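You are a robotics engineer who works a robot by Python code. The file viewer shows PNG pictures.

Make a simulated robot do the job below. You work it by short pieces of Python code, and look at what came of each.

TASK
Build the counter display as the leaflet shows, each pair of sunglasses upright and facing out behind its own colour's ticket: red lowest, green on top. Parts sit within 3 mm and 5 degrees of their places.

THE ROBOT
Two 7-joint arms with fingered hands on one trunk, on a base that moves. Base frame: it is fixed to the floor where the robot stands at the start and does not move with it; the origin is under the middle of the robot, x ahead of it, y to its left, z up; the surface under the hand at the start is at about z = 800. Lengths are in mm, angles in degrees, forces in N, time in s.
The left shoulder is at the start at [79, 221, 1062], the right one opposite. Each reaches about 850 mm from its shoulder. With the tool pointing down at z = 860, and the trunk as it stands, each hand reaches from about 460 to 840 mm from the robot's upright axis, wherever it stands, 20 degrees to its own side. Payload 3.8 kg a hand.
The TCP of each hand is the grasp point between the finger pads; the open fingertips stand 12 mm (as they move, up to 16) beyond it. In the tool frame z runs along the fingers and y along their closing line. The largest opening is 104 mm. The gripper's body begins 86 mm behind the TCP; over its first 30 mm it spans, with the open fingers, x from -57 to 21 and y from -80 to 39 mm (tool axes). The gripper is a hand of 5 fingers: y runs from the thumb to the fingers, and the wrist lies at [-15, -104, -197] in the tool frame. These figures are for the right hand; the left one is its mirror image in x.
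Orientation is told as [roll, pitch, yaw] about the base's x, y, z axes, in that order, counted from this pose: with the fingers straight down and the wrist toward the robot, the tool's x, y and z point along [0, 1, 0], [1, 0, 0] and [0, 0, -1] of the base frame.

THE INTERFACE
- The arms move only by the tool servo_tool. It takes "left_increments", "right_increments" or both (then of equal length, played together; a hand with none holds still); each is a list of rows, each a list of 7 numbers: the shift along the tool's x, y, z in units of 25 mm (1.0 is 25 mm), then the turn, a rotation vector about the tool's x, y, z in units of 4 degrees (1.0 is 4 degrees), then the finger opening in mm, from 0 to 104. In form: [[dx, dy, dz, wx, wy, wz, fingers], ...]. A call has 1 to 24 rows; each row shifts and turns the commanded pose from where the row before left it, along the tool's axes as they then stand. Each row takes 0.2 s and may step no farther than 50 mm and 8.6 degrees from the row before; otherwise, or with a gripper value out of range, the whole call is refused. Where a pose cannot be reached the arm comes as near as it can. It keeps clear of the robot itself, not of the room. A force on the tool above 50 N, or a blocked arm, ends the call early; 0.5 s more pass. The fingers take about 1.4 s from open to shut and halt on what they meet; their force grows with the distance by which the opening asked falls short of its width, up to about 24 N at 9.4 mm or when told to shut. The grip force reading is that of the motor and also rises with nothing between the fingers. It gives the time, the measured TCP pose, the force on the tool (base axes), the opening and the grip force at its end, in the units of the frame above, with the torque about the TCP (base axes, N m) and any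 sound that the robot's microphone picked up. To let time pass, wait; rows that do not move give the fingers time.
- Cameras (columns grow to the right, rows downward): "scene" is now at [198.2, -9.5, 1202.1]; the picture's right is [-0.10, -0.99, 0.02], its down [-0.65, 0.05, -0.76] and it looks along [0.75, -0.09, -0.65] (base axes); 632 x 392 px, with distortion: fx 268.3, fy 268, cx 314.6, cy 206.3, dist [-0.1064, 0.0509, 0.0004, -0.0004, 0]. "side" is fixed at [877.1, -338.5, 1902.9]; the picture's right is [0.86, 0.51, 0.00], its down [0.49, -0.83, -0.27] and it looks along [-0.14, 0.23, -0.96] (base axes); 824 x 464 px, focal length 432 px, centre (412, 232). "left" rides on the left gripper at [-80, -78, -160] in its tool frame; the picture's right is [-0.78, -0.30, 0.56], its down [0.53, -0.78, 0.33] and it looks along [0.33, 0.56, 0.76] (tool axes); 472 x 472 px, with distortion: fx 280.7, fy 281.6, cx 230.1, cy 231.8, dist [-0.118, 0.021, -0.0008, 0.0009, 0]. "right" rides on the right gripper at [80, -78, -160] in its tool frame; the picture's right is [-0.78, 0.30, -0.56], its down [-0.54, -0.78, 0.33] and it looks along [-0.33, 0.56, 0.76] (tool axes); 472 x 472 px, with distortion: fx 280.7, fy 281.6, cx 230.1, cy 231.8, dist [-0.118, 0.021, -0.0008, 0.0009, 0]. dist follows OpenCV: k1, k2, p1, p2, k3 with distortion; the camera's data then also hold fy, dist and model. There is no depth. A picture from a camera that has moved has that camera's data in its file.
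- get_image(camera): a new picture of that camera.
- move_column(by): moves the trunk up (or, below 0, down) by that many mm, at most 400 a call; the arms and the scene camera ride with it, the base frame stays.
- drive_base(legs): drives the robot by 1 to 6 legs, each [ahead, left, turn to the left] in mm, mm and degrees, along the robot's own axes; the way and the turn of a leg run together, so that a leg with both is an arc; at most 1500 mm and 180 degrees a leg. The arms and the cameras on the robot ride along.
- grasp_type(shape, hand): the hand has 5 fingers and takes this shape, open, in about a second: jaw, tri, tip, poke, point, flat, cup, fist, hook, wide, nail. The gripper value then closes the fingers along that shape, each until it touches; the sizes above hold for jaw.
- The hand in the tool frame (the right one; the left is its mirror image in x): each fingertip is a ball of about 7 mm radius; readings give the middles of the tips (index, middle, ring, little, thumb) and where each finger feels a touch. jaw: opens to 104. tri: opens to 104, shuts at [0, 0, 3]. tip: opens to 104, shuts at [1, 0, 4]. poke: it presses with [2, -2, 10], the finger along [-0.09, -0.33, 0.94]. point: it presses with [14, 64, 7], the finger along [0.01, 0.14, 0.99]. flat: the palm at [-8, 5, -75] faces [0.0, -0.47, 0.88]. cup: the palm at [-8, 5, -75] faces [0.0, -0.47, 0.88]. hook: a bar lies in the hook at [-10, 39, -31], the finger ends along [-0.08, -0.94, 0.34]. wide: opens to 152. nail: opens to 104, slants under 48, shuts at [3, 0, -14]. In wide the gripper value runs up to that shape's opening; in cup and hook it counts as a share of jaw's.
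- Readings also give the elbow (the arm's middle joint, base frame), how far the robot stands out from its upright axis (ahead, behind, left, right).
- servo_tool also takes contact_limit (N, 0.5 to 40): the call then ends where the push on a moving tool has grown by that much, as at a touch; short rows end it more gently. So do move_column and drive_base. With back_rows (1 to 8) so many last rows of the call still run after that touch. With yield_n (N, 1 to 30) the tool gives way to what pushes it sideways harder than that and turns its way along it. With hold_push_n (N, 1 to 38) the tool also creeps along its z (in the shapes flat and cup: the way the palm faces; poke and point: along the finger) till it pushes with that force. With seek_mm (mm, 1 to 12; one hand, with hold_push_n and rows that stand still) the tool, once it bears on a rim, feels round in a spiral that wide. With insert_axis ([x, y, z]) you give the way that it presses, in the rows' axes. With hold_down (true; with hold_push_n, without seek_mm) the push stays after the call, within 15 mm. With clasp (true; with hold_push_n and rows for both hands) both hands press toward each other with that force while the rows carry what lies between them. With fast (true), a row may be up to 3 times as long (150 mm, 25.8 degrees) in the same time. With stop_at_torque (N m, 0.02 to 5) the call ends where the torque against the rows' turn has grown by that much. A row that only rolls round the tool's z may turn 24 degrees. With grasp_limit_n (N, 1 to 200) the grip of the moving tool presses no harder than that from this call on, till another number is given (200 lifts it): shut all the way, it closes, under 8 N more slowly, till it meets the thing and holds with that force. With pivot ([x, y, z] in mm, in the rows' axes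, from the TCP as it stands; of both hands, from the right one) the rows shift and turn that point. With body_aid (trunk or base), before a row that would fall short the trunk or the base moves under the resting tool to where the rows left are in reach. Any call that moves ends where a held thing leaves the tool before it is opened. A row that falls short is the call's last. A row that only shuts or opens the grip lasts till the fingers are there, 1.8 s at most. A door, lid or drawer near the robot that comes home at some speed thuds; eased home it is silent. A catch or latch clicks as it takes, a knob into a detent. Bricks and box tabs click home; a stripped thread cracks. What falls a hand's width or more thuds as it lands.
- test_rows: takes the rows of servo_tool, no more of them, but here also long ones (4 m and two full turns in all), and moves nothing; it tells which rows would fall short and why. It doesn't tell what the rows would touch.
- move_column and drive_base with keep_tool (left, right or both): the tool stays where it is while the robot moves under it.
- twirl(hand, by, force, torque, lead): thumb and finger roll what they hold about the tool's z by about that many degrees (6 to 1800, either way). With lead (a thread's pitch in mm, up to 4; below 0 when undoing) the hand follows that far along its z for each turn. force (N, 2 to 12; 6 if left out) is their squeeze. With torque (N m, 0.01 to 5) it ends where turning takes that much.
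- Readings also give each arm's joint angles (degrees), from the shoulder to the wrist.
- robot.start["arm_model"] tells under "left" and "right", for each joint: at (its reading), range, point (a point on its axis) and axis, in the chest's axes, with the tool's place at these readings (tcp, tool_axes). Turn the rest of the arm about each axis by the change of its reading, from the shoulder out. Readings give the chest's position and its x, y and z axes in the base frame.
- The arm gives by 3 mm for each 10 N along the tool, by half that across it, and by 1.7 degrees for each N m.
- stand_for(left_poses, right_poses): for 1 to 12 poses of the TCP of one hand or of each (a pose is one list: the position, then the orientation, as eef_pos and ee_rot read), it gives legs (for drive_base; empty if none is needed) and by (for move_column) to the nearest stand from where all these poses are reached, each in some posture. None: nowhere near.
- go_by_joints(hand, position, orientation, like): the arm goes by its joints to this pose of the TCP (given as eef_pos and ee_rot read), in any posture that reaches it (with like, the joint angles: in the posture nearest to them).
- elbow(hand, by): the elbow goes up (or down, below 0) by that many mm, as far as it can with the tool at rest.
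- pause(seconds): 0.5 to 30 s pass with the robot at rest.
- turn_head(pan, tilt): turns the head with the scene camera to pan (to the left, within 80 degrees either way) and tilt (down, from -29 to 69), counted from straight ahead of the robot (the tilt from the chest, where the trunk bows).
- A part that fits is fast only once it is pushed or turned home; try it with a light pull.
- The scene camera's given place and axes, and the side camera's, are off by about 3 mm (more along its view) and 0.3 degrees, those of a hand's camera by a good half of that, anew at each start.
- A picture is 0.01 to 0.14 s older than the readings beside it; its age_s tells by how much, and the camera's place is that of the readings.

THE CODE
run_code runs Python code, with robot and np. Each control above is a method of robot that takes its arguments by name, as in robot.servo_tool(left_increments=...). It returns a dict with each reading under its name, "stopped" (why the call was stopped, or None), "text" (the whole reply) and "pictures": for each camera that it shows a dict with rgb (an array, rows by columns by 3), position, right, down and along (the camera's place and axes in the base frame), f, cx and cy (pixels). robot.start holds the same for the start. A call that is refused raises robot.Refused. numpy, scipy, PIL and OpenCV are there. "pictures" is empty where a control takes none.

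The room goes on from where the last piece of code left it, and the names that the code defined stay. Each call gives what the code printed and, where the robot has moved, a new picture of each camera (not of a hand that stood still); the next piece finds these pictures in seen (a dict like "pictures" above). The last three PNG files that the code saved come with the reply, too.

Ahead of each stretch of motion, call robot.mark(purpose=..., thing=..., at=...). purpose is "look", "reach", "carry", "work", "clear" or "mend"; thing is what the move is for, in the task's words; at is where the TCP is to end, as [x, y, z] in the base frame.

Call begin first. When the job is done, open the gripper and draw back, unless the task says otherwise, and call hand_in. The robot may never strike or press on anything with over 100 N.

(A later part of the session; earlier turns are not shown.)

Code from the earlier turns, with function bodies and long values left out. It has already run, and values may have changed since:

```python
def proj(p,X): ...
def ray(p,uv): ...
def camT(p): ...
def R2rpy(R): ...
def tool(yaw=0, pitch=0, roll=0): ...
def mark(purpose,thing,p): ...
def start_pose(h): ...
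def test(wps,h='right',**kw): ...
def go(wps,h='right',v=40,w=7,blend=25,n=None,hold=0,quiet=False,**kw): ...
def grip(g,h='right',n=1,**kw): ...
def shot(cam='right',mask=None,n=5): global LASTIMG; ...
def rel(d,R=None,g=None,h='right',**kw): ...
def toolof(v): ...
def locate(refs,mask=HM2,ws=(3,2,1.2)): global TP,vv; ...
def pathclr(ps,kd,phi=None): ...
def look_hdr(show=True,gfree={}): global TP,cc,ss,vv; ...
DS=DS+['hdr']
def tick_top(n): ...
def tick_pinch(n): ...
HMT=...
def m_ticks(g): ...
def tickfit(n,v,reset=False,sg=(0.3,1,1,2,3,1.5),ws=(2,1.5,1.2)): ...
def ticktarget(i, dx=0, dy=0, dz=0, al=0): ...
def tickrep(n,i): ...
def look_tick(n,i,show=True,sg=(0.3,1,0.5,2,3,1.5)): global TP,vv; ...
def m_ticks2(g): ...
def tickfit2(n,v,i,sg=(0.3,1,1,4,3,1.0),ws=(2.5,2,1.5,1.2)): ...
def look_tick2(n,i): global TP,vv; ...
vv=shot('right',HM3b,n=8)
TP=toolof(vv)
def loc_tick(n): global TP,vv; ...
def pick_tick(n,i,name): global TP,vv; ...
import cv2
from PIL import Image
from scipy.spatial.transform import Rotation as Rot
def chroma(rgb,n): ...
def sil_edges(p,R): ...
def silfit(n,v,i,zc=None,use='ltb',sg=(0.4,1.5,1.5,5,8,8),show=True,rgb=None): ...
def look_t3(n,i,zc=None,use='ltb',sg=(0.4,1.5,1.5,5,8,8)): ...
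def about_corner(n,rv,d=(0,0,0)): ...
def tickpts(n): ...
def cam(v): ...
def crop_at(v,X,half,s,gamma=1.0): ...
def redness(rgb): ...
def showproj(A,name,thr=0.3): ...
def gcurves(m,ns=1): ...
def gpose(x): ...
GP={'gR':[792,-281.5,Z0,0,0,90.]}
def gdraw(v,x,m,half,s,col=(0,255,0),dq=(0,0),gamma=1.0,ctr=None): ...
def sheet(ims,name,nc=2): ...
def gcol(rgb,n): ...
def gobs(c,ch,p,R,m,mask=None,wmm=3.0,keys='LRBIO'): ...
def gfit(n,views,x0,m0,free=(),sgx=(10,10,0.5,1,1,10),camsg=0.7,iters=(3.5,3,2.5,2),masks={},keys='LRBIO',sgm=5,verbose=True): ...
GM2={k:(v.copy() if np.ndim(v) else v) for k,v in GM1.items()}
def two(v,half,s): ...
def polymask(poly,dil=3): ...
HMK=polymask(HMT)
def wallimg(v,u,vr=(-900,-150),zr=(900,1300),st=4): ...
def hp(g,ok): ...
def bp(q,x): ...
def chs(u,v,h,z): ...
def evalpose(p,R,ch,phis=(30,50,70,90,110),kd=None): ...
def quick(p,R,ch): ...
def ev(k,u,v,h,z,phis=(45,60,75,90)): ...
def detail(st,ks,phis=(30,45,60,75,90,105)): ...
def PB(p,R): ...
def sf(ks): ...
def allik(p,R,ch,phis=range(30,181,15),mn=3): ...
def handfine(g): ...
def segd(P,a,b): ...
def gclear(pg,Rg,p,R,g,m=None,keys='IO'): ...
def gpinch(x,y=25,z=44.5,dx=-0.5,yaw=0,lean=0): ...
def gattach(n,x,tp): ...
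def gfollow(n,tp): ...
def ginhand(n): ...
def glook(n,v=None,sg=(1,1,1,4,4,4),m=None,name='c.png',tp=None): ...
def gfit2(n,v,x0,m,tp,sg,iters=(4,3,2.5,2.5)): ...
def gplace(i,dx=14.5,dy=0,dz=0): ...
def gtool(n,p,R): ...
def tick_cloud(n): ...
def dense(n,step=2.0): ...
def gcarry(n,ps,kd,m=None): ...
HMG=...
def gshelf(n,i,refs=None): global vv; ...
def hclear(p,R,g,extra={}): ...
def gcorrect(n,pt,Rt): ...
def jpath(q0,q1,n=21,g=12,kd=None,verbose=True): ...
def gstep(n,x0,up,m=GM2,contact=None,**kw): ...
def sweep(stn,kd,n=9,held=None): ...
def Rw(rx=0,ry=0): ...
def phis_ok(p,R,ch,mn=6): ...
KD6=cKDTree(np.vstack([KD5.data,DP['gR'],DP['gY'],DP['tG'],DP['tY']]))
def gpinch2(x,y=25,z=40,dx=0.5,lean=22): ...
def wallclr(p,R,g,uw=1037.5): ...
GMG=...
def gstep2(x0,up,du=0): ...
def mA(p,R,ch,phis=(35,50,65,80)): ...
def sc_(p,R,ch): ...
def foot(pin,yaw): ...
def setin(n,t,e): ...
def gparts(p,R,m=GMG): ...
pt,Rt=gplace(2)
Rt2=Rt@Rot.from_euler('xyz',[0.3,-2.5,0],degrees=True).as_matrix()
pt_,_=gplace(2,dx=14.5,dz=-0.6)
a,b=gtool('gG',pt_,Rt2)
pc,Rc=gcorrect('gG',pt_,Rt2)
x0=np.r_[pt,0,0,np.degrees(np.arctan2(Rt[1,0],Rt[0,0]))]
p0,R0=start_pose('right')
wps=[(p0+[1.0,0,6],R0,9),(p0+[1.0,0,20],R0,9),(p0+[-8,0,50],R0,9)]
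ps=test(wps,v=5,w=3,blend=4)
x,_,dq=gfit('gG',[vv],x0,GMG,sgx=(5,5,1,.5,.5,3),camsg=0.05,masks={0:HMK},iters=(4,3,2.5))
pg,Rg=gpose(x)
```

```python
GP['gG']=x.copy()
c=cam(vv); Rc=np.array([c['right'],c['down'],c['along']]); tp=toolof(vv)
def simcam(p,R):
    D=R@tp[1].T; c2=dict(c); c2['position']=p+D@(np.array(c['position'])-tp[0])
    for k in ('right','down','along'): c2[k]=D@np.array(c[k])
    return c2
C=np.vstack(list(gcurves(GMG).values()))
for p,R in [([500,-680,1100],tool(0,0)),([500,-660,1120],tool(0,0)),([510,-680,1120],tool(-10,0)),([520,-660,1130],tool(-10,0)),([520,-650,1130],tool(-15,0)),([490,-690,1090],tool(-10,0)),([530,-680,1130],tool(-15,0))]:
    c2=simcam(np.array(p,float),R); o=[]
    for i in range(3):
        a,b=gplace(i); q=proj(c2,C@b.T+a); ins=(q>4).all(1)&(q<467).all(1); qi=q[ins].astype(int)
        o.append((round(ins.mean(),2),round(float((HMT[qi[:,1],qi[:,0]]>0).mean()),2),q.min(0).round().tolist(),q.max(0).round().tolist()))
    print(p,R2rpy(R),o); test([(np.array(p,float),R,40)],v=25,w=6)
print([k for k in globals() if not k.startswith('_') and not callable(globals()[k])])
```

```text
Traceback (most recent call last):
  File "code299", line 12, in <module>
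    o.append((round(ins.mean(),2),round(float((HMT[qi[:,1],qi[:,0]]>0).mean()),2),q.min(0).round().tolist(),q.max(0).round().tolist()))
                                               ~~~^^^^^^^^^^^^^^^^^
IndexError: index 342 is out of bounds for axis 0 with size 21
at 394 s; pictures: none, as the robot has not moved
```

```python
print(HMK.shape)
for p,R in [([500,-680,1100],tool(0,0)),([500,-660,1120],tool(0,0)),([510,-680,1120],tool(-10,0)),([520,-660,1130],tool(-10,0)),([520,-650,1130],tool(-15,0)),([490,-690,1090],tool(-10,0)),([530,-680,1130],tool(-15,0))]:
    c2=simcam(np.array(p,float),R); o=[]
    for i in range(3):
        a,b=gplace(i); q=proj(c2,C@b.T+a); ins=(q>4).all(1)&(q<467).all(1); qi=q[ins].astype(int)
        o.append((round(float(ins.mean()),2),round(float((HMK[qi[:,1],qi[:,0]]>0).mean()),2),q.min(0).round().tolist(),q.max(0).round().tolist()))
    print(p,R2rpy(R),o); test([(np.array(p,float),R,40)],v=25,w=6)
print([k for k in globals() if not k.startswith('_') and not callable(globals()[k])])
import os; print(os.listdir('.'))
```

```text
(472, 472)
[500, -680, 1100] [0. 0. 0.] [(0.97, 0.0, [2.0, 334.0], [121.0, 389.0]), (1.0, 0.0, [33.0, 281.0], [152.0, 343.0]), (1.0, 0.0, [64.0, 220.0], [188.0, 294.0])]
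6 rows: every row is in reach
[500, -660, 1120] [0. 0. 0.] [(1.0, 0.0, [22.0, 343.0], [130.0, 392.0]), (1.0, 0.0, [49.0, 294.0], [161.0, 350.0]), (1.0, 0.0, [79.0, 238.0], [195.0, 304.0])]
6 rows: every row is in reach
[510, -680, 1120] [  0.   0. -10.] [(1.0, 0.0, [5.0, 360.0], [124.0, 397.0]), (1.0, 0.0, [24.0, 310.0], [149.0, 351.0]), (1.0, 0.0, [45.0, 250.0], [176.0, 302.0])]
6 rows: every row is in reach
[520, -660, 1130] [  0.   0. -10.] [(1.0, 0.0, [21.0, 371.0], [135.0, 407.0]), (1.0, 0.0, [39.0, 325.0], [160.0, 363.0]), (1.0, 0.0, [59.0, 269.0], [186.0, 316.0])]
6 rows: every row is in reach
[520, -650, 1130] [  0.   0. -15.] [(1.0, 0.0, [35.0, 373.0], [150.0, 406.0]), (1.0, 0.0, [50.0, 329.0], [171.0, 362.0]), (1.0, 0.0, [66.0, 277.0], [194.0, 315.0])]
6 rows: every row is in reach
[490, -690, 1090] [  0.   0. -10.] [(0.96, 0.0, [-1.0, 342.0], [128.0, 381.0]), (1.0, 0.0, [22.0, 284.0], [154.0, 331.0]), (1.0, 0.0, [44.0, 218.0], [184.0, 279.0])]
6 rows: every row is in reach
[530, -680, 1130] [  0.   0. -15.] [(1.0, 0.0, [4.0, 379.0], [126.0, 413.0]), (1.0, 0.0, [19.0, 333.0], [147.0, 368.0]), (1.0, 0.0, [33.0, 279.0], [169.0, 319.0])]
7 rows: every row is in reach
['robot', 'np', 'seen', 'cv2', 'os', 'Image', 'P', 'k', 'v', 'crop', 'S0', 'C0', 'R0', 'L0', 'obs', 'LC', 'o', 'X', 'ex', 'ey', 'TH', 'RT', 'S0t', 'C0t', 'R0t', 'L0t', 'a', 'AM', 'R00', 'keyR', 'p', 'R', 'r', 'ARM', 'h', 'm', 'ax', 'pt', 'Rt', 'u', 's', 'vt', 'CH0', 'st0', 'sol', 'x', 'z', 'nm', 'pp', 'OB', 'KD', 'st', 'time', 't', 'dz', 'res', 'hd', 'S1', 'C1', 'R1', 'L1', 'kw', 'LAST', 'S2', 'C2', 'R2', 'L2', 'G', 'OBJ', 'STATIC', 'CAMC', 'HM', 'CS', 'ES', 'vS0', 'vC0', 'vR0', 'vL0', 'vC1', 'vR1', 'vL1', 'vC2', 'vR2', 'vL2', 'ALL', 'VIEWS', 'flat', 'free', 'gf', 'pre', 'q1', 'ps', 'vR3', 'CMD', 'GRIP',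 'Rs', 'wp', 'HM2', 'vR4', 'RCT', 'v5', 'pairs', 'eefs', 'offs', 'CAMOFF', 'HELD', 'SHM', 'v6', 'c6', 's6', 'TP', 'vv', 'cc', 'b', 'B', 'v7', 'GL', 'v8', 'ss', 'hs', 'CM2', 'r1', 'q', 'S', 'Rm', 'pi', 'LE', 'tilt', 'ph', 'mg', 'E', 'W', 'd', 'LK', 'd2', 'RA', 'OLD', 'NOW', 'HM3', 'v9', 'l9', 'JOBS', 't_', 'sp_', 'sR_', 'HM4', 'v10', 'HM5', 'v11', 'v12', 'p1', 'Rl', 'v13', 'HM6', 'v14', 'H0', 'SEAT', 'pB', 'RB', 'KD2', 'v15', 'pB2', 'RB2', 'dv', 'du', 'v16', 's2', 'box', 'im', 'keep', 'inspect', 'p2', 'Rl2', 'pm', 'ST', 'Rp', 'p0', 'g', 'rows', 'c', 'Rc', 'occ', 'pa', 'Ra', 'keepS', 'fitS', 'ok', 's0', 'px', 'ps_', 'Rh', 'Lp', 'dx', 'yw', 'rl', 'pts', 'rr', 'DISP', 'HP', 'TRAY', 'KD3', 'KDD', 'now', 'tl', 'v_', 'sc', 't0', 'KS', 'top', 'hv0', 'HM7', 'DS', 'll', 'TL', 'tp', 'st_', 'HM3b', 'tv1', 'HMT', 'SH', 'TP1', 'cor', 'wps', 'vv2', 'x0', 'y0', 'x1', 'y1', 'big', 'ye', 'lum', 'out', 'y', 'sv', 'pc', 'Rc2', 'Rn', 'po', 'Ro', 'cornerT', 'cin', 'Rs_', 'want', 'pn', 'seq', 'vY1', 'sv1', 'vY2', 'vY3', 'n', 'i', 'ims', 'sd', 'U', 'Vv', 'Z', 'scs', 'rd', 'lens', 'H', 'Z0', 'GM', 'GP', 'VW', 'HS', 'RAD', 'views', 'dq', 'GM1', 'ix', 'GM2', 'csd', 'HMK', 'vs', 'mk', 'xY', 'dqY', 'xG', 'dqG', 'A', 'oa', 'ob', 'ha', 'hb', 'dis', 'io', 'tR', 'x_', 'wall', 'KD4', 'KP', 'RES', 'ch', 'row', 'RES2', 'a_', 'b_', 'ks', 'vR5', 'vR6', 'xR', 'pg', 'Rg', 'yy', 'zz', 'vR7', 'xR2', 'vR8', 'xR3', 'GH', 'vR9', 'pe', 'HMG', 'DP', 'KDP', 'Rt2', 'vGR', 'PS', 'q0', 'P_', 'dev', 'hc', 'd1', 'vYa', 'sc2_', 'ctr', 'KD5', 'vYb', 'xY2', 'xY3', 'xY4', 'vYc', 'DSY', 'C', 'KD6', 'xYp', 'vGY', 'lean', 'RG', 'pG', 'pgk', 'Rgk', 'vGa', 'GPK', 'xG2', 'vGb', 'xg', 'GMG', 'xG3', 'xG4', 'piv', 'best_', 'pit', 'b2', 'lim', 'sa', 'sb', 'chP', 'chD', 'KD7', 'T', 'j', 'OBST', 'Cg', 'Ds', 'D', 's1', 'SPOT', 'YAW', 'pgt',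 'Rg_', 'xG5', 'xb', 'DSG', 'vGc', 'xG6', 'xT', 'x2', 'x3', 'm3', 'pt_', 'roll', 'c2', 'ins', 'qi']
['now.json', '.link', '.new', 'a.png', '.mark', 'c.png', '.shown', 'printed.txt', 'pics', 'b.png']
at 394 s; pictures: scene, side
```

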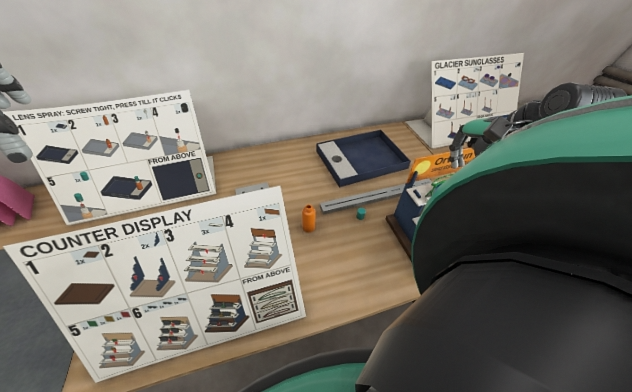

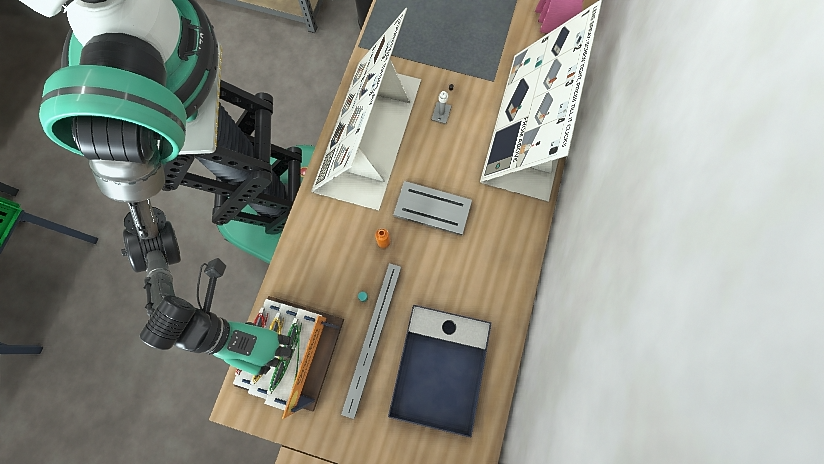

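```python
def info(n):
    o=globals()[n]
    if isinstance(o,np.ndarray): return ('arr',o.shape)
    if isinstance(o,dict): return ('dict',list(o)[:8])
    if isinstance(o,list): return ('list',len(o))
    return type(o).__name__
for n in ['L0','L1','L2','l9','S0','S1','S2','C0','C1','C2','scs','sc','sc2_','rd','lens','top','big','crop','im','H','s2','s6','c6','sv','sv1','U','Vv','Z','Z0','ll','TL','Lp','LK','LE','PS']: print(n,info(n))
print(len(os.listdir('pics')),sorted(os.listdir('pics'))[:20])
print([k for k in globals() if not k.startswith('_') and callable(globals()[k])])
```

```text
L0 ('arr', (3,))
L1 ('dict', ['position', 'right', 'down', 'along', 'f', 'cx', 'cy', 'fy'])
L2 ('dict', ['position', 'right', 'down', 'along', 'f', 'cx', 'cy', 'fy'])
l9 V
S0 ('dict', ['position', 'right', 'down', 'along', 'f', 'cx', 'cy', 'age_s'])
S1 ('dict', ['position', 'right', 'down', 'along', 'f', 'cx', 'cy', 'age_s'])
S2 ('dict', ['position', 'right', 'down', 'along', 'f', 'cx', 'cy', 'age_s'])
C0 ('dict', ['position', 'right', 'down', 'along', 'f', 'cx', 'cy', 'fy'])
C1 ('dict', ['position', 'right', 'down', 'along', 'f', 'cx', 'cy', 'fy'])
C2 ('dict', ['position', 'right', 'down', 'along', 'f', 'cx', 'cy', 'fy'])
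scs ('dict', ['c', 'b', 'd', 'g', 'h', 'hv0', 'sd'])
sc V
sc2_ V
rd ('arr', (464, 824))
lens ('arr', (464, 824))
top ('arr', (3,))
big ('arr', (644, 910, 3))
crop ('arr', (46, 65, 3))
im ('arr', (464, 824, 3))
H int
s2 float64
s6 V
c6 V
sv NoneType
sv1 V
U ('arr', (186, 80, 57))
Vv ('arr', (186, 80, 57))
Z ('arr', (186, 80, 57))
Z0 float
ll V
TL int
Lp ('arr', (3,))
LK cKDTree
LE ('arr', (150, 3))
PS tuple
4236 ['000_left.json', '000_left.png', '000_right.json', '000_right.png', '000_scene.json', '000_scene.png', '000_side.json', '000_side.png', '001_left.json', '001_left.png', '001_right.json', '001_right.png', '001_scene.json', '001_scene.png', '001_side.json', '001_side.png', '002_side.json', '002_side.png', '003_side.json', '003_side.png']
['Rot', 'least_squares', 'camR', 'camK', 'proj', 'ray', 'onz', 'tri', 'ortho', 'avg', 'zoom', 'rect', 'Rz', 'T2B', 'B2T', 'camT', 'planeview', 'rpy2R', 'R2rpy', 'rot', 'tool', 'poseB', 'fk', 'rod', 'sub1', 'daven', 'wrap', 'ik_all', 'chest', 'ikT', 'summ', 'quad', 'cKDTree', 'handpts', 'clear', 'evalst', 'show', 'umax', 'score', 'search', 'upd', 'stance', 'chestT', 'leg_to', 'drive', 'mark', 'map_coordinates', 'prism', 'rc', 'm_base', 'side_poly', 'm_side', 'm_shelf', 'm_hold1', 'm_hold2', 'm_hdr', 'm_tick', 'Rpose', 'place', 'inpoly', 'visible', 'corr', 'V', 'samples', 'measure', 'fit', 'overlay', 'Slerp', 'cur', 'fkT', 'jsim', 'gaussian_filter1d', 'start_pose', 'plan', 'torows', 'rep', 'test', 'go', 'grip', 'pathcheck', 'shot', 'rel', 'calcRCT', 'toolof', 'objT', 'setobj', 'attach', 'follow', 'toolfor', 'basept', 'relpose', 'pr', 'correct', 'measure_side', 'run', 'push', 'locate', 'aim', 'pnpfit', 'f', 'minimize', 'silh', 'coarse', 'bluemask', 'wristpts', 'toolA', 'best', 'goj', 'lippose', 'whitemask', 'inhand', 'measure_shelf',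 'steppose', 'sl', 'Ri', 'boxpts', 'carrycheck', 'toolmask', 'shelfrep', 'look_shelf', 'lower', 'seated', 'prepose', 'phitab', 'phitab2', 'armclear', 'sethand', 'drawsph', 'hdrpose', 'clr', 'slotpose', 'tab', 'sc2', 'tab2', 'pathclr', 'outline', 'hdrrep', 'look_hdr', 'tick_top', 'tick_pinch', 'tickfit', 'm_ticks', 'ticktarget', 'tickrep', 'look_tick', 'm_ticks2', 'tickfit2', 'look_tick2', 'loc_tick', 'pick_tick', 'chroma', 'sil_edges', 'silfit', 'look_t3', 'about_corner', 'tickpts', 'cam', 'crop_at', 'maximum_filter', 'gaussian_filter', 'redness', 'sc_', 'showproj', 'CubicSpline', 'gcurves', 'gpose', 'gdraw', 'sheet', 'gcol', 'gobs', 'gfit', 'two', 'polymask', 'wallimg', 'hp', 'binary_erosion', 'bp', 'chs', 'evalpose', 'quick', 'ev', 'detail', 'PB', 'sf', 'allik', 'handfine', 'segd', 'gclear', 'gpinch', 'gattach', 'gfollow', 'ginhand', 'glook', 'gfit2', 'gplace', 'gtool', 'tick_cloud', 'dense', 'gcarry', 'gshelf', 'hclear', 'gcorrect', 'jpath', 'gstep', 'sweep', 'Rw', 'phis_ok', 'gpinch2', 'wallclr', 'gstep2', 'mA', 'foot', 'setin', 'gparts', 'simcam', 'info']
at 394 s; pictures: none, as the robot has not moved
```

```python
import json,glob
scn=shot('scene',None,8); cs=cam(scn) if False else None
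pS=robot.get_image(camera='scene')['pictures']['scene']; cT=camT(pS)
nrm=np.array([1065-803.,0,-(540-389.)]); nrm/=np.linalg.norm(nrm); P0=np.array([389,0,803.])
rr_=ray(cT,[(249,289),(296,275),(300,317),(255,331)])
PAN=np.array([cT['position']+r_*((P0-cT['position'])@nrm)/(r_@nrm) for r_ in rr_]); print(PAN.round(0))
L=[]
for fn in sorted(glob.glob('pics/*.json')):
    j=json.load(open(fn))
    if 'position' not in j: continue
    c_=camT(j); c_={k:(np.array(v_) if isinstance(v_,list) else v_) for k,v_ in c_.items()}
    q=proj(c_,PAN); W_,H_=2*j['cx'],2*j['cy']
    if (q>5).all() and (q[:,0]<W_-5).all() and (q[:,1]<H_-5).all() and (c_['position']-P0)@nrm<0:
        L.append((round(float(cv2.contourArea(q.astype(np.float32)))),fn,c_['position'].round(0).tolist(),q.mean(0).round().tolist()))
L.sort(reverse=True); seenp=set()
for a in L:
    k=(a[1].split('_')[1],tuple(np.round(np.array(a[2])/5)))
    if k in seenp: continue
    seenp.add(k); print(a,sum(1 for b in L if b[2]==a[2]))
    if len(seenp)>30: break
```

```text
[[ 445. -119.  900.]
 [ 446. -216.  903.]
 [ 392. -207.  809.]
 [ 391. -107.  807.]]
(5222, 'pics/042_left.json', [334.0, -124.0, 1227.0], [388.0, 264.0]) 9
(3786, 'pics/042_scene.json', [190.0, -57.0, 1202.0], [323.0, 270.0]) 9
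(2648, 'pics/322_scene.json', [232.0, -274.0, 1386.0], [205.0, 342.0]) 7
(2648, 'pics/308_scene.json', [233.0, -274.0, 1386.0], [205.0, 342.0]) 39
(2635, 'pics/172_scene.json', [232.0, -274.0, 1388.0], [205.0, 343.0]) 26
(2427, 'pics/329_scene.json', [83.0, -253.0, 1386.0], [172.0, 290.0]) 2
(2413, 'pics/331_scene.json', [79.0, -251.0, 1386.0], [173.0, 289.0]) 26
(2391, 'pics/068_left.json', [332.0, -124.0, 1405.0], [397.0, 289.0]) 7
(2348, 'pics/597_scene.json', [138.0, -195.0, 1386.0], [207.0, 297.0]) 31
(2209, 'pics/580_left.json', [410.0, -192.0, 1408.0], [399.0, 347.0]) 2
(2206, 'pics/631_left.json', [409.0, -193.0, 1408.0], [399.0, 346.0]) 5
(2101, 'pics/352_left.json', [350.0, -244.0, 1406.0], [354.0, 326.0]) 10
(2089, 'pics/329_left.json', [354.0, -246.0, 1406.0], [354.0, 328.0]) 2
(2046, 'pics/1624_scene.json', [185.0, -187.0, 1403.0], [254.0, 300.0]) 6
(2044, 'pics/1594_scene.json', [186.0, -188.0, 1403.0], [254.0, 300.0]) 1
(2043, 'pics/701_scene.json', [215.0, -212.0, 1384.0], [329.0, 295.0]) 1
(2036, 'pics/056_scene.json', [106.0, -36.0, 1418.0], [319.0, 356.0]) 7
(2028, 'pics/1505_scene.json', [208.0, -185.0, 1403.0], [269.0, 305.0]) 2
(2026, 'pics/716_scene.json', [214.0, -213.0, 1387.0], [329.0, 296.0]) 2
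(2004, 'pics/1756_scene.json', [207.0, -168.0, 1403.0], [275.0, 303.0]) 1
(1948, 'pics/1576_scene.json', [191.0, -183.0, 1402.0], [343.0, 296.0]) 4
(1941, 'pics/1579_scene.json', [191.0, -183.0, 1403.0], [343.0, 296.0]) 1
(1929, 'pics/1699_scene.json', [186.0, -195.0, 1403.0], [346.0, 294.0]) 2
(1824, 'pics/168_left.json', [497.0, -220.0, 1407.0], [402.0, 402.0]) 1
(1810, 'pics/097_left.json', [498.0, -221.0, 1407.0], [403.0, 402.0]) 16
(1798, 'pics/322_left.json', [499.0, -221.0, 1408.0], [402.0, 403.0]) 1
(1780, 'pics/501_scene.json', [215.0, -329.0, 1377.0], [287.0, 268.0]) 1
(1754, 'pics/492_scene.json', [214.0, -330.0, 1381.0], [288.0, 269.0]) 2
(1754, 'pics/329_right.json', [176.0, -595.0, 1196.0], [224.0, 109.0]) 2
(1723, 'pics/540_scene.json', [214.0, -332.0, 1386.0], [288.0, 270.0]) 5
(1714, 'pics/463_scene.json', [213.0, -332.0, 1388.0], [288.0, 271.0]) 1
at 394 s; pictures: none, as the robot has not moved
```

```python
def loadp(fn):
    j=json.load(open(fn)); c_=camT(j); c_={k:(np.array(v_) if isinstance(v_,list) else v_) for k,v_ in c_.items()}
    return c_,np.array(Image.open(fn[:-5]+'.png').convert('RGB')).astype(np.float32)
e1=np.array([0,-1.,0]); e2=np.cross(nrm,e1); e2*=-np.sign(e2[2]); ctr_=PAN.mean(0)
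SC=6; NW,NH=130*SC,140*SC
gx,gy=np.meshgrid((np.arange(NW)-NW/2)/SC,(np.arange(NH)-NH/2)/SC)
XG=ctr_+gx[...,None]*e1+gy[...,None]*e2
groups={}
for a in L:
    k=(a[1].split('_')[1],tuple(a[2])); groups.setdefault(k,[]).append(a)
GS=sorted(groups.values(),key=lambda g:-g[0][0])[:16]
RC=[]
for g in GS:
    c_,_=loadp(g[0][1]); im=np.mean([loadp(a[1])[1] for a in g[:20]],0)
    q=proj(c_,XG).astype(np.float32); RC.append((c_,im,cv2.remap(im,q[...,0],q[...,1],cv2.INTER_LANCZOS4)))
sheet([cv2.resize(np.clip(r_[2],0,255).astype(np.uint8),None,fx=0.55,fy=0.55,interpolation=cv2.INTER_AREA) for r_ in RC],'a.png',nc=4)
sheet([np.clip(r_[2],0,255).astype(np.uint8) for r_ in RC[:2]],'b.png',nc=2)
```

```text
at 394 s; pictures: a.png, b.png
```

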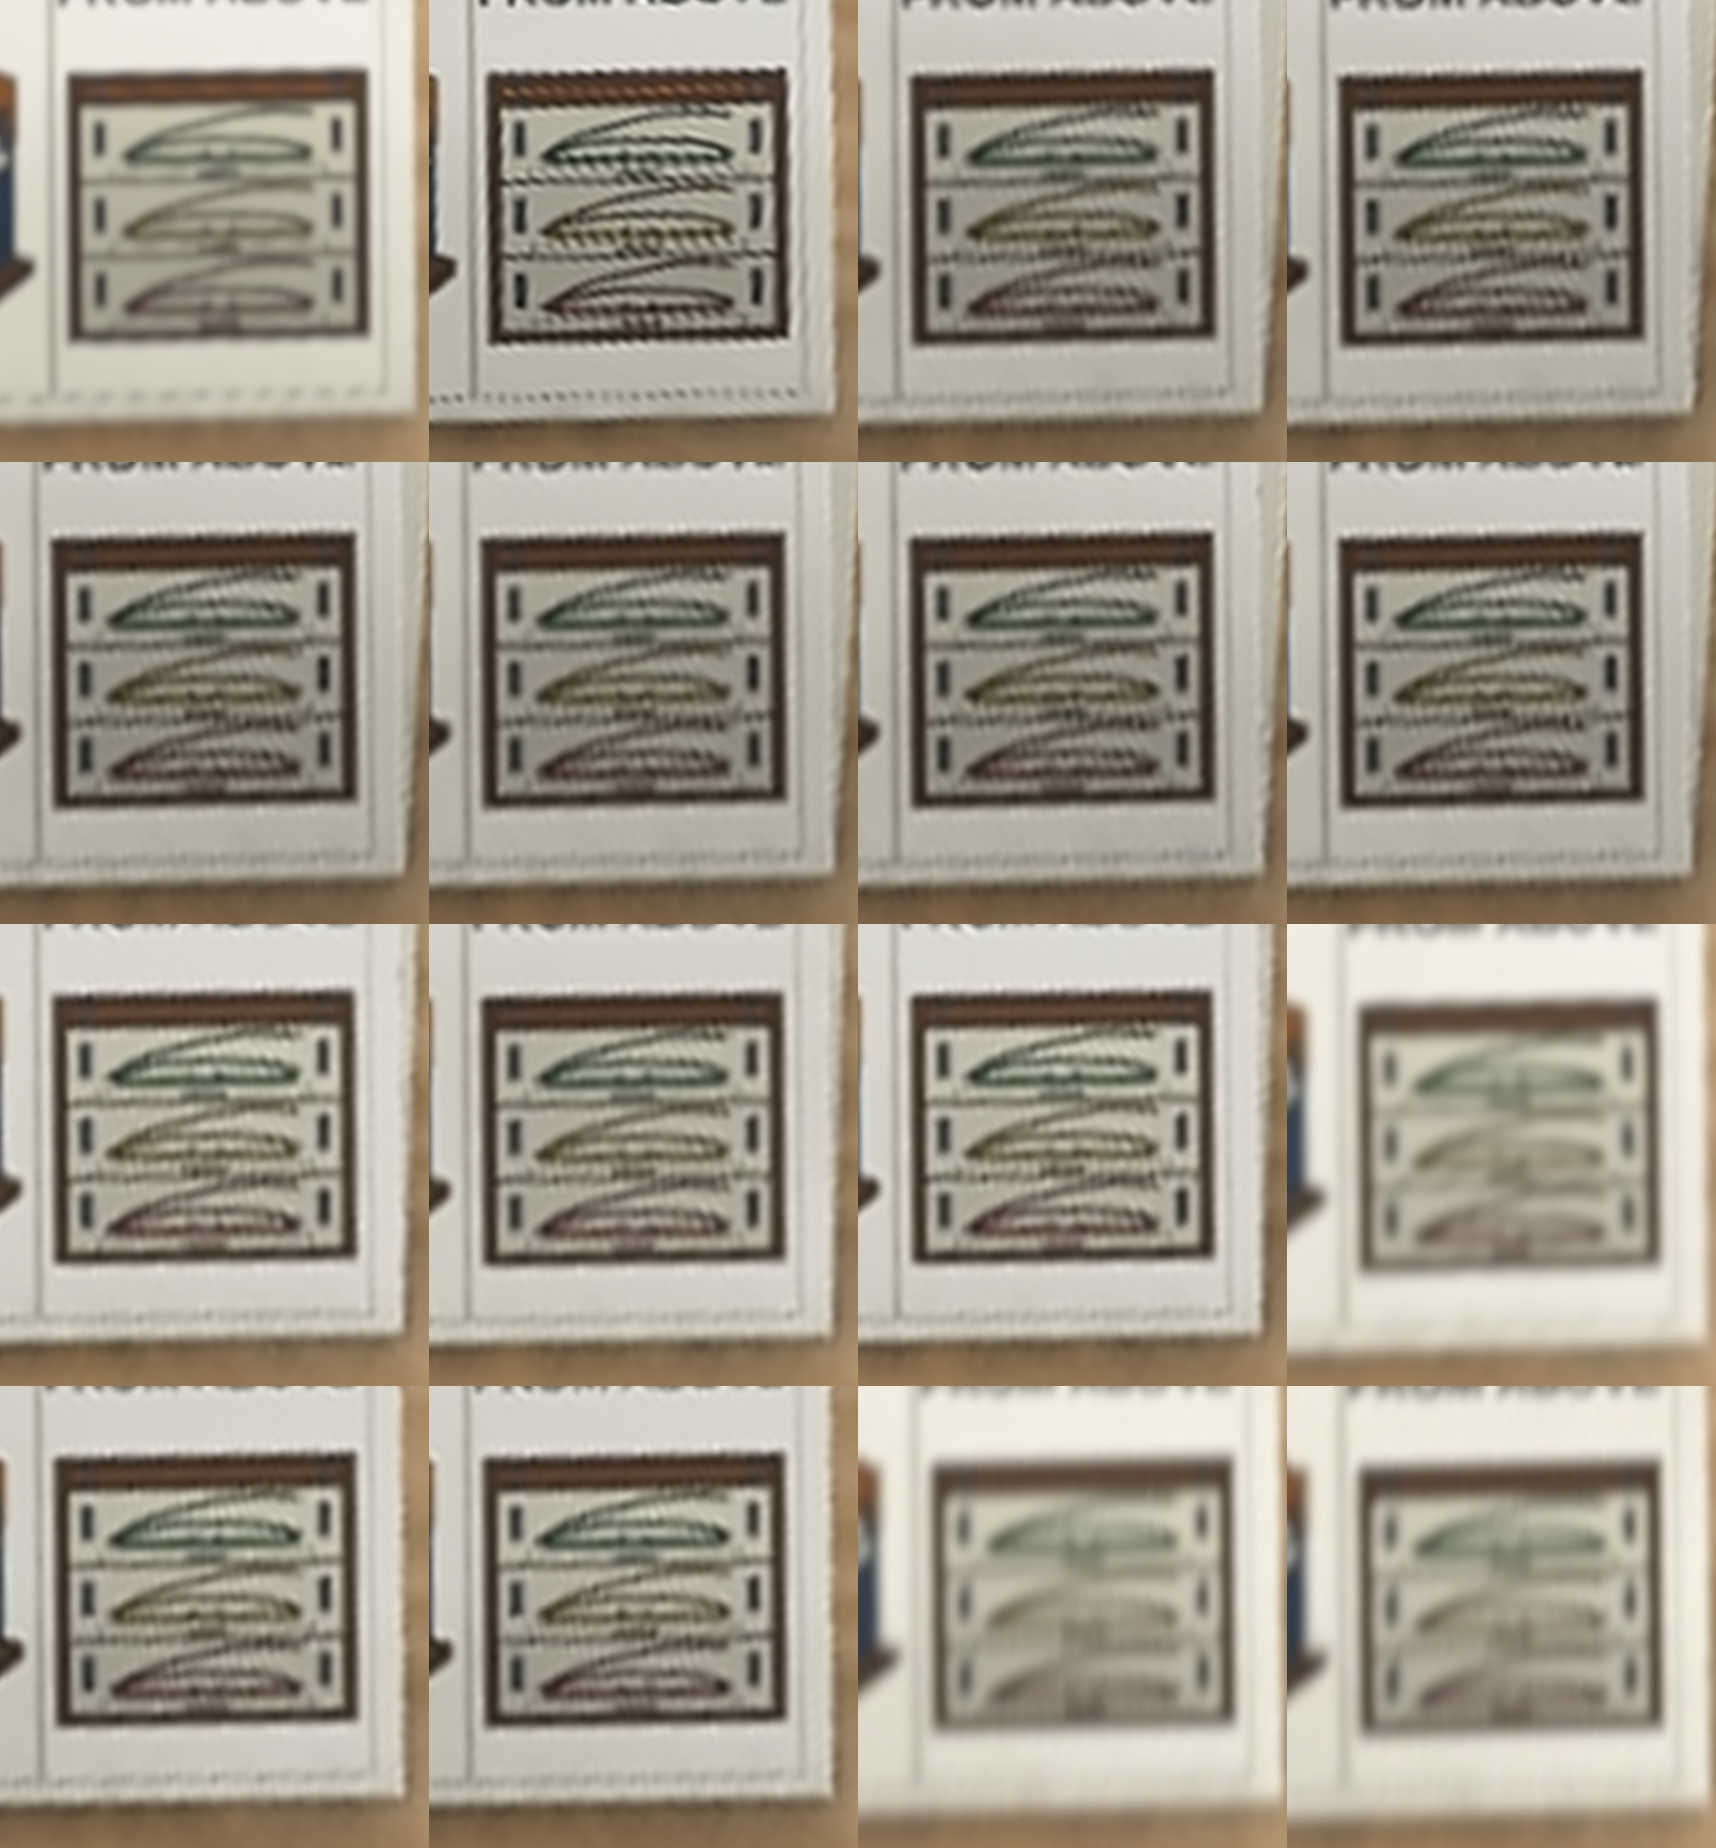

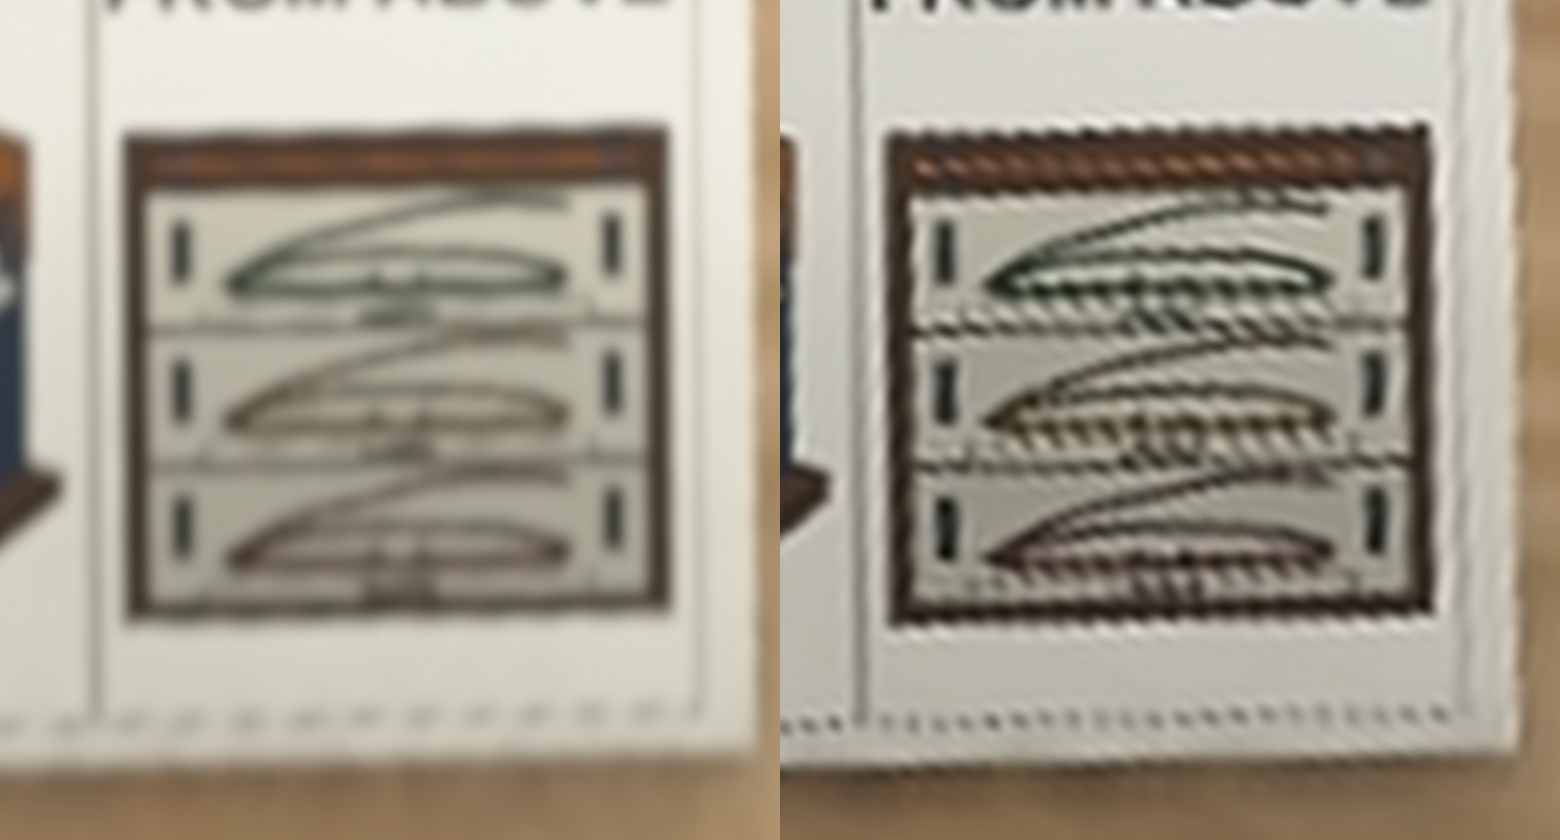

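```python
GS=sorted(groups.values(),key=lambda g:-g[0][0])
ref=cv2.GaussianBlur(RC[0][2].mean(2),(0,0),4).astype(np.float32)
msk=np.zeros(ref.shape,np.uint8); msk[100:650,105:690]=255
acc=[];wt=[]
for g in GS:
    if g[0][0]<1700: break
    if 'scene' not in g[0][1] and g[0][0]<4000: continue
    c_,_=loadp(g[0][1]); im=np.mean([loadp(a[1])[1] for a in g[:10]],0)
    q=proj(c_,XG).astype(np.float32); rc_=cv2.remap(im,q[...,0],q[...,1],cv2.INTER_CUBIC)
    Hm=np.eye(3,dtype=np.float32)
    try:
        for sg_ in (14,5):
            cc_,Hm=cv2.findTransformECC(cv2.GaussianBlur(RC[0][2].mean(2),(0,0),sg_)[100:650,105:690].copy(),cv2.GaussianBlur(rc_.mean(2),(0,0),sg_),(np.array([[1,0,105],[0,1,100],[0,0,1]],np.float32) if sg_==14 else Hm),cv2.MOTION_HOMOGRAPHY,(3,60,1e-5),None,1)
    except Exception as e: continue
    if cc_<0.93: continue
    w_=cv2.warpPerspective(rc_,Hm,(585,550),flags=cv2.INTER_CUBIC|cv2.WARP_INVERSE_MAP)
    acc.append(w_/w_.mean()*140); wt.append(g[0][0]**2)
print(len(acc))
STK=np.average(acc,0,wt)
big=cv2.resize(np.clip(STK+0.8*(STK-cv2.GaussianBlur(STK,(0,0),8)),0,255).astype(np.uint8),None,fx=2.4,fy=2.4,interpolation=cv2.INTER_CUBIC)
Image.fromarray(big).save('a.png')
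```

```text
45
at 394 s; pictures: a.png
```

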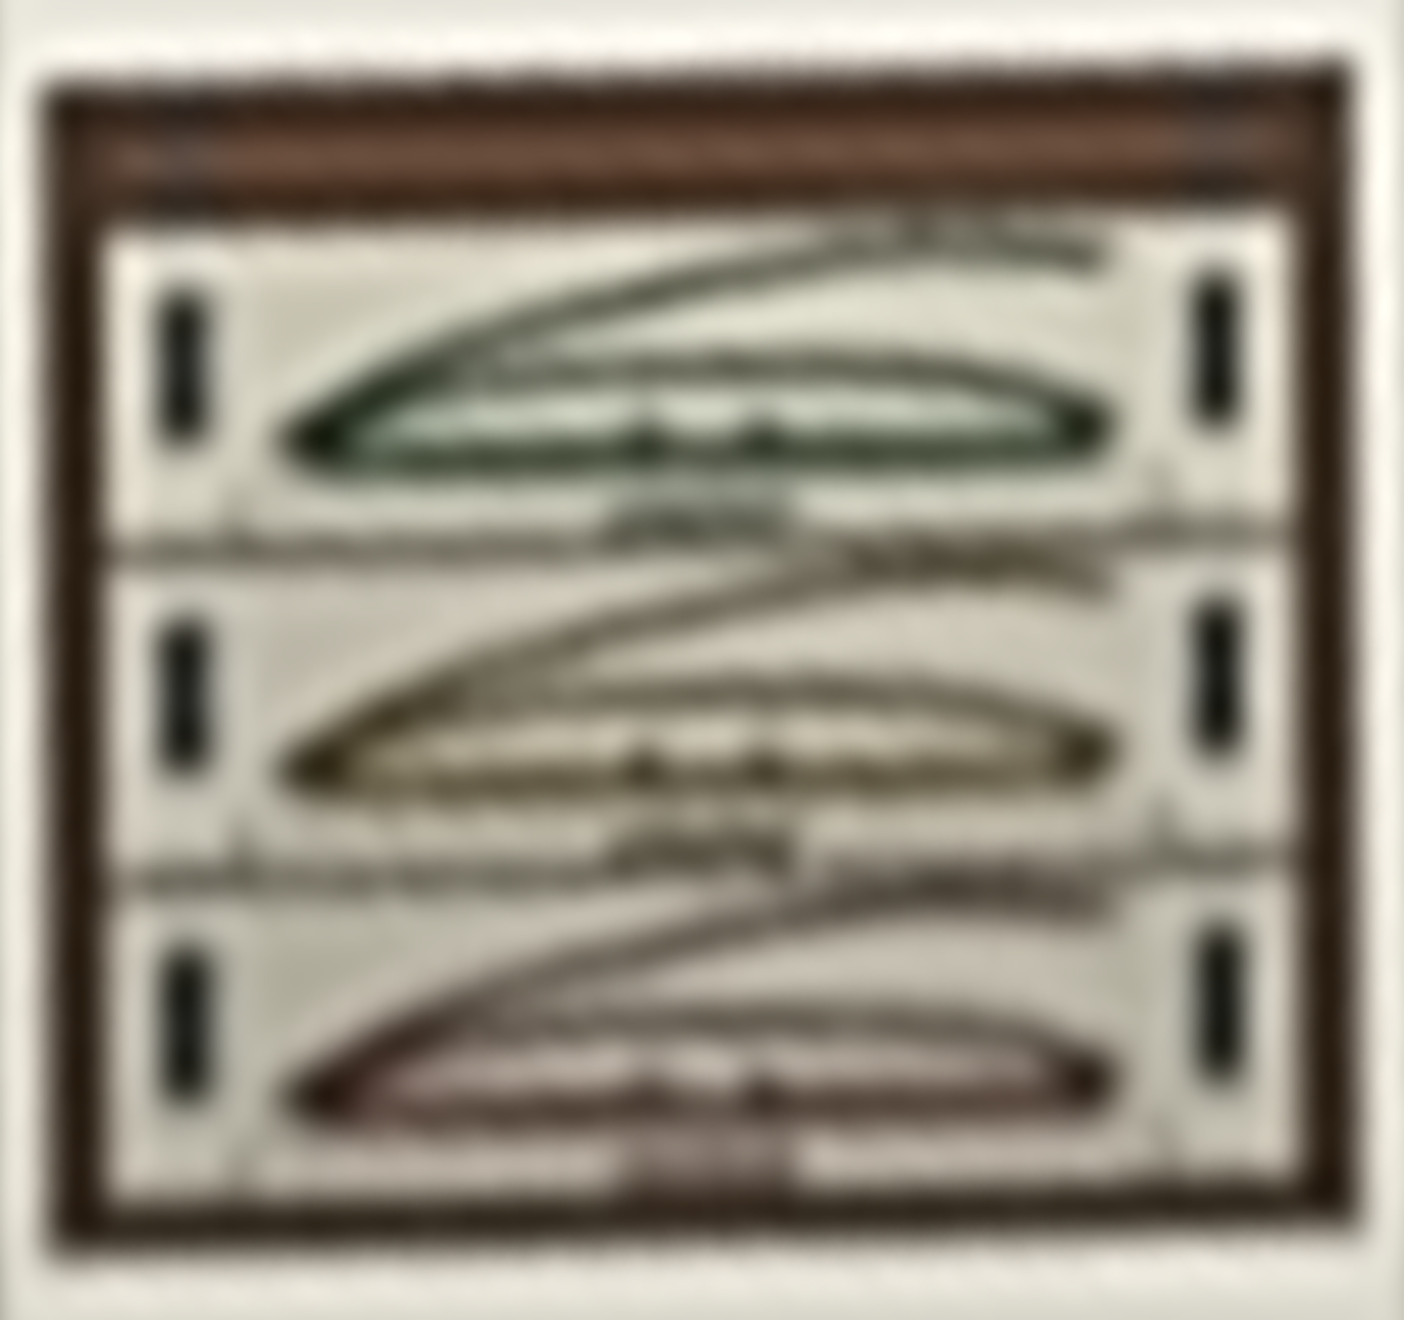

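```python
p0,R0=start_pose('right')
wps=[(p0+[-5,-12,35],R0,20),([497,-668,1115],tool(0,0),60)]
ps=test(wps,v=20,w=4,blend=20); print([hclear(p,R,g) for p,R,g in ps]); pathclr(ps,KD6)
mark('clear','green sunglasses',[497,-668,1115])
r=go(wps,v=20,w=4,blend=20)
Image.fromarray(cv2.resize(shot('right',None,8).p['rgb'] if False else cam(shot('right',HMT,8))['rgb'][170:440,0:270],None,fx=5,fy=5,interpolation=cv2.INTER_CUBIC)).save('a.png')
```

```text
7 rows: every row is in reach
[{}, {}, {}, {}, {}, {}, {}]
hand,arm,margin [(54, 253, 11), (68, 266, 10), (83, 278, 9), (95, 288, 8), (106, 298, 6), (113, 305, 5), (116, 308, 5)]
t 395.6 stop None | p [ 498.5 -664.9 1114.5] rpy [ 0.1  0.1 -0.1] F [-0.  -0.1 -0.3] T [-0.01, 0.0, -0.01] gap 57.8 gf 0.1 q [-31, 37, 86, 116, 68, -100, -14] E [ 170. -579. 1089.]
   > right joints allow a turn about the tool's z of: [90.0, -90.0]
   > stops so far: 1
at 396 s; pictures: scene, right, side, a.png
```

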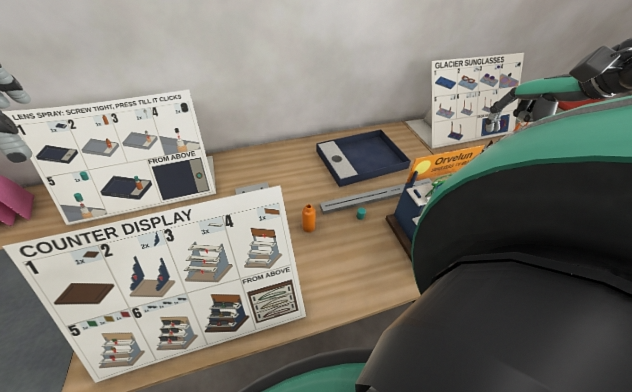

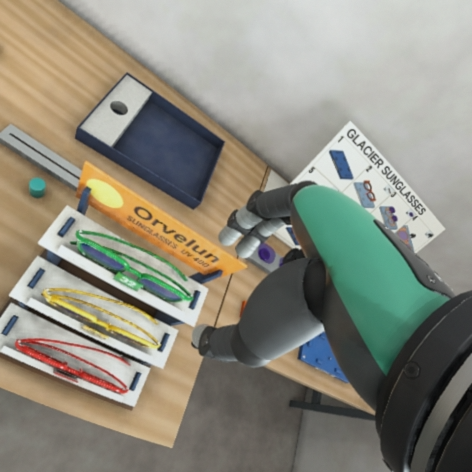

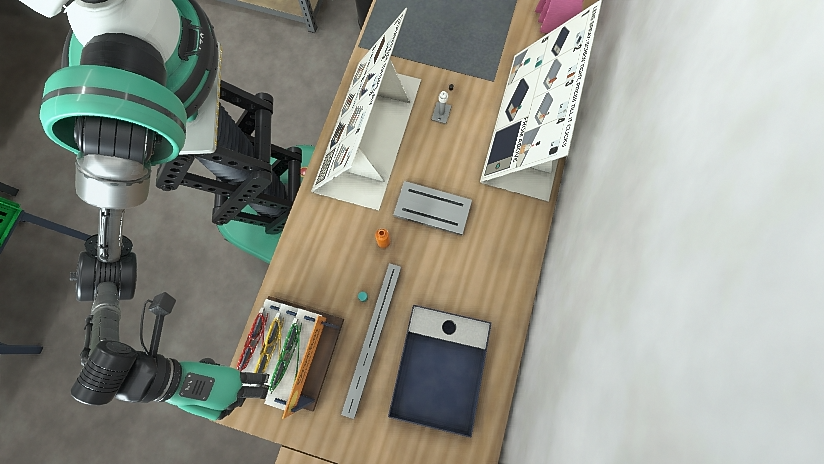

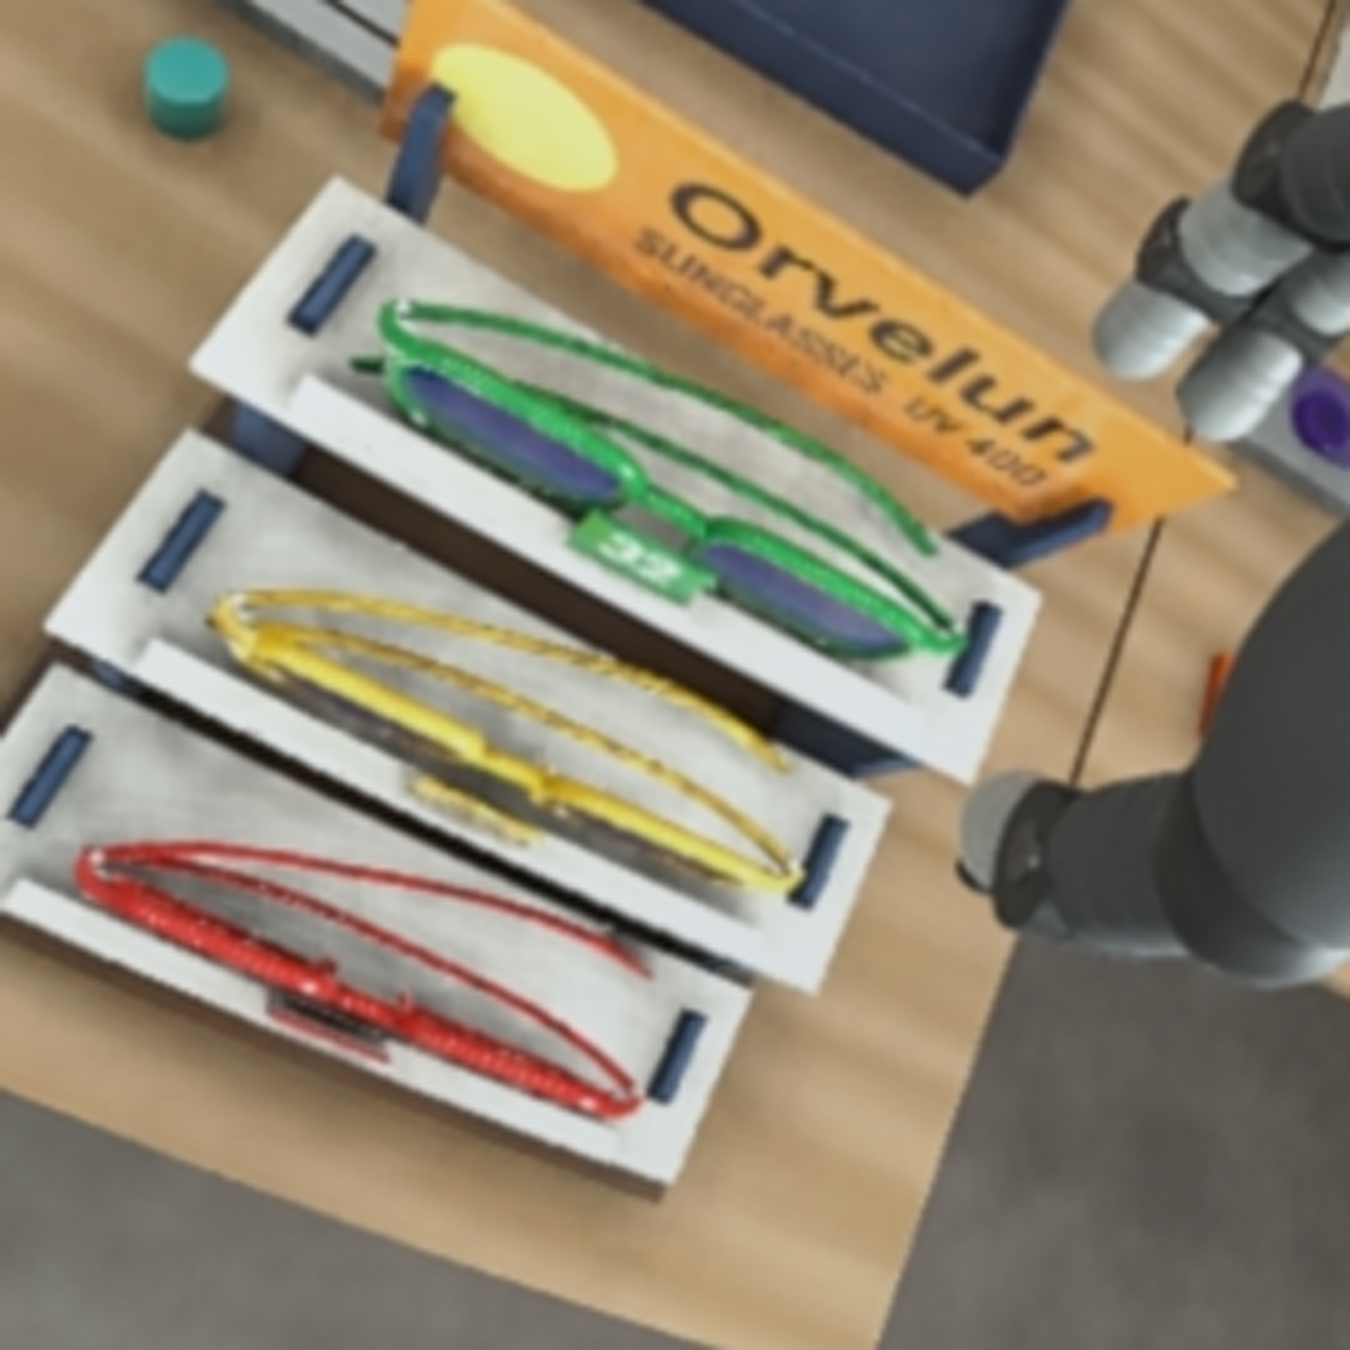

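```python
print(np.array(HMT).tolist()[:4], type(HMT))
HMF=np.array([[216,245],[222,215],[262,188],[305,178],[350,192],[472,280],[472,472],[380,472],[372,400],[325,340],[285,355],[240,372],[205,362],[188,345],[190,322],[235,318],[250,290],[275,270],[245,262]],float)
locate(DS,HMF if isinstance(HMT,np.ndarray) else HMF.tolist())
MK=np.zeros((472,472),np.uint8); cv2.fillPoly(MK,[HMF.astype(np.int32)],1)
ims=[]
for i,(n,m_) in enumerate((('gR',GM2),('gY',GM2),('gG',GMG))):
    pt,Rt=gplace(i); x0=np.r_[pt,0,0,np.degrees(np.arctan2(Rt[1,0],Rt[0,0]))]
    x,_,dq=gfit(n,[vv],x0,m_,sgx=(5,5,0.5,.3,.3,3),camsg=0.05,masks={0:MK>0},iters=(3,2.5,2))
    pg,Rg=gpose(x); print(n,'vs place',(Rt.T@(pg-pt)).round(1),Rot.from_matrix(Rt.T@Rg).as_euler('xyz',degrees=True).round(1))
    ims.append(gdraw(vv,x0,m_,(75,42),8))
sheet(ims,'c.png',nc=1)
```

```text
[[206.0, 304.0], [206.5, 289.0], [211.0, 283.0], [217.0, 280.5]] <class 'numpy.ndarray'>
tool [ 498.  -666.8 1115.5] [ 0.1 -0.   0.1] e [0.12, 1.28, 1.28, -0.14, -0.06, 0.13]
gR obs [129] rms 0.32 pose [407.78, -630.93, 854.4, -0.02, 1.12, 0.02] sd [0.14, 0.61, 0.5, 0.3, 0.24, 0.11] dq [[0.0, 0.0]]
gR vs place [-1.2 -1.7  0.1] [-0.2  1.2 -0.4]
gY obs [24] rms 0.38 pose [465.21, -628.37, 901.86, -0.03, -0.03, 2.65] sd [0.42, 2.13, 0.5, 0.3, 0.3, 0.69] dq [[0.0, -0.0]]
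gY vs place [0.  1.8 0. ] [-0.1 -0.7  2.2]
gG obs [93] rms 0.47 pose [519.21, -627.98, 950.03, -0.1, -0.97, -0.11] sd [0.22, 0.49, 0.52, 0.32, 0.35, 0.16] dq [[0.0, -0.0]]
gG vs place [-1.7  1.2  0.2] [-0.2 -0.8 -0.6]
at 396 s; pictures: none, as the robot has not moved
```

```python
for im_,nm in zip(ims,'abc'): Image.fromarray(im_).save(nm+'.png')
```

```text
at 396 s; pictures: a.png, b.png, c.png
```

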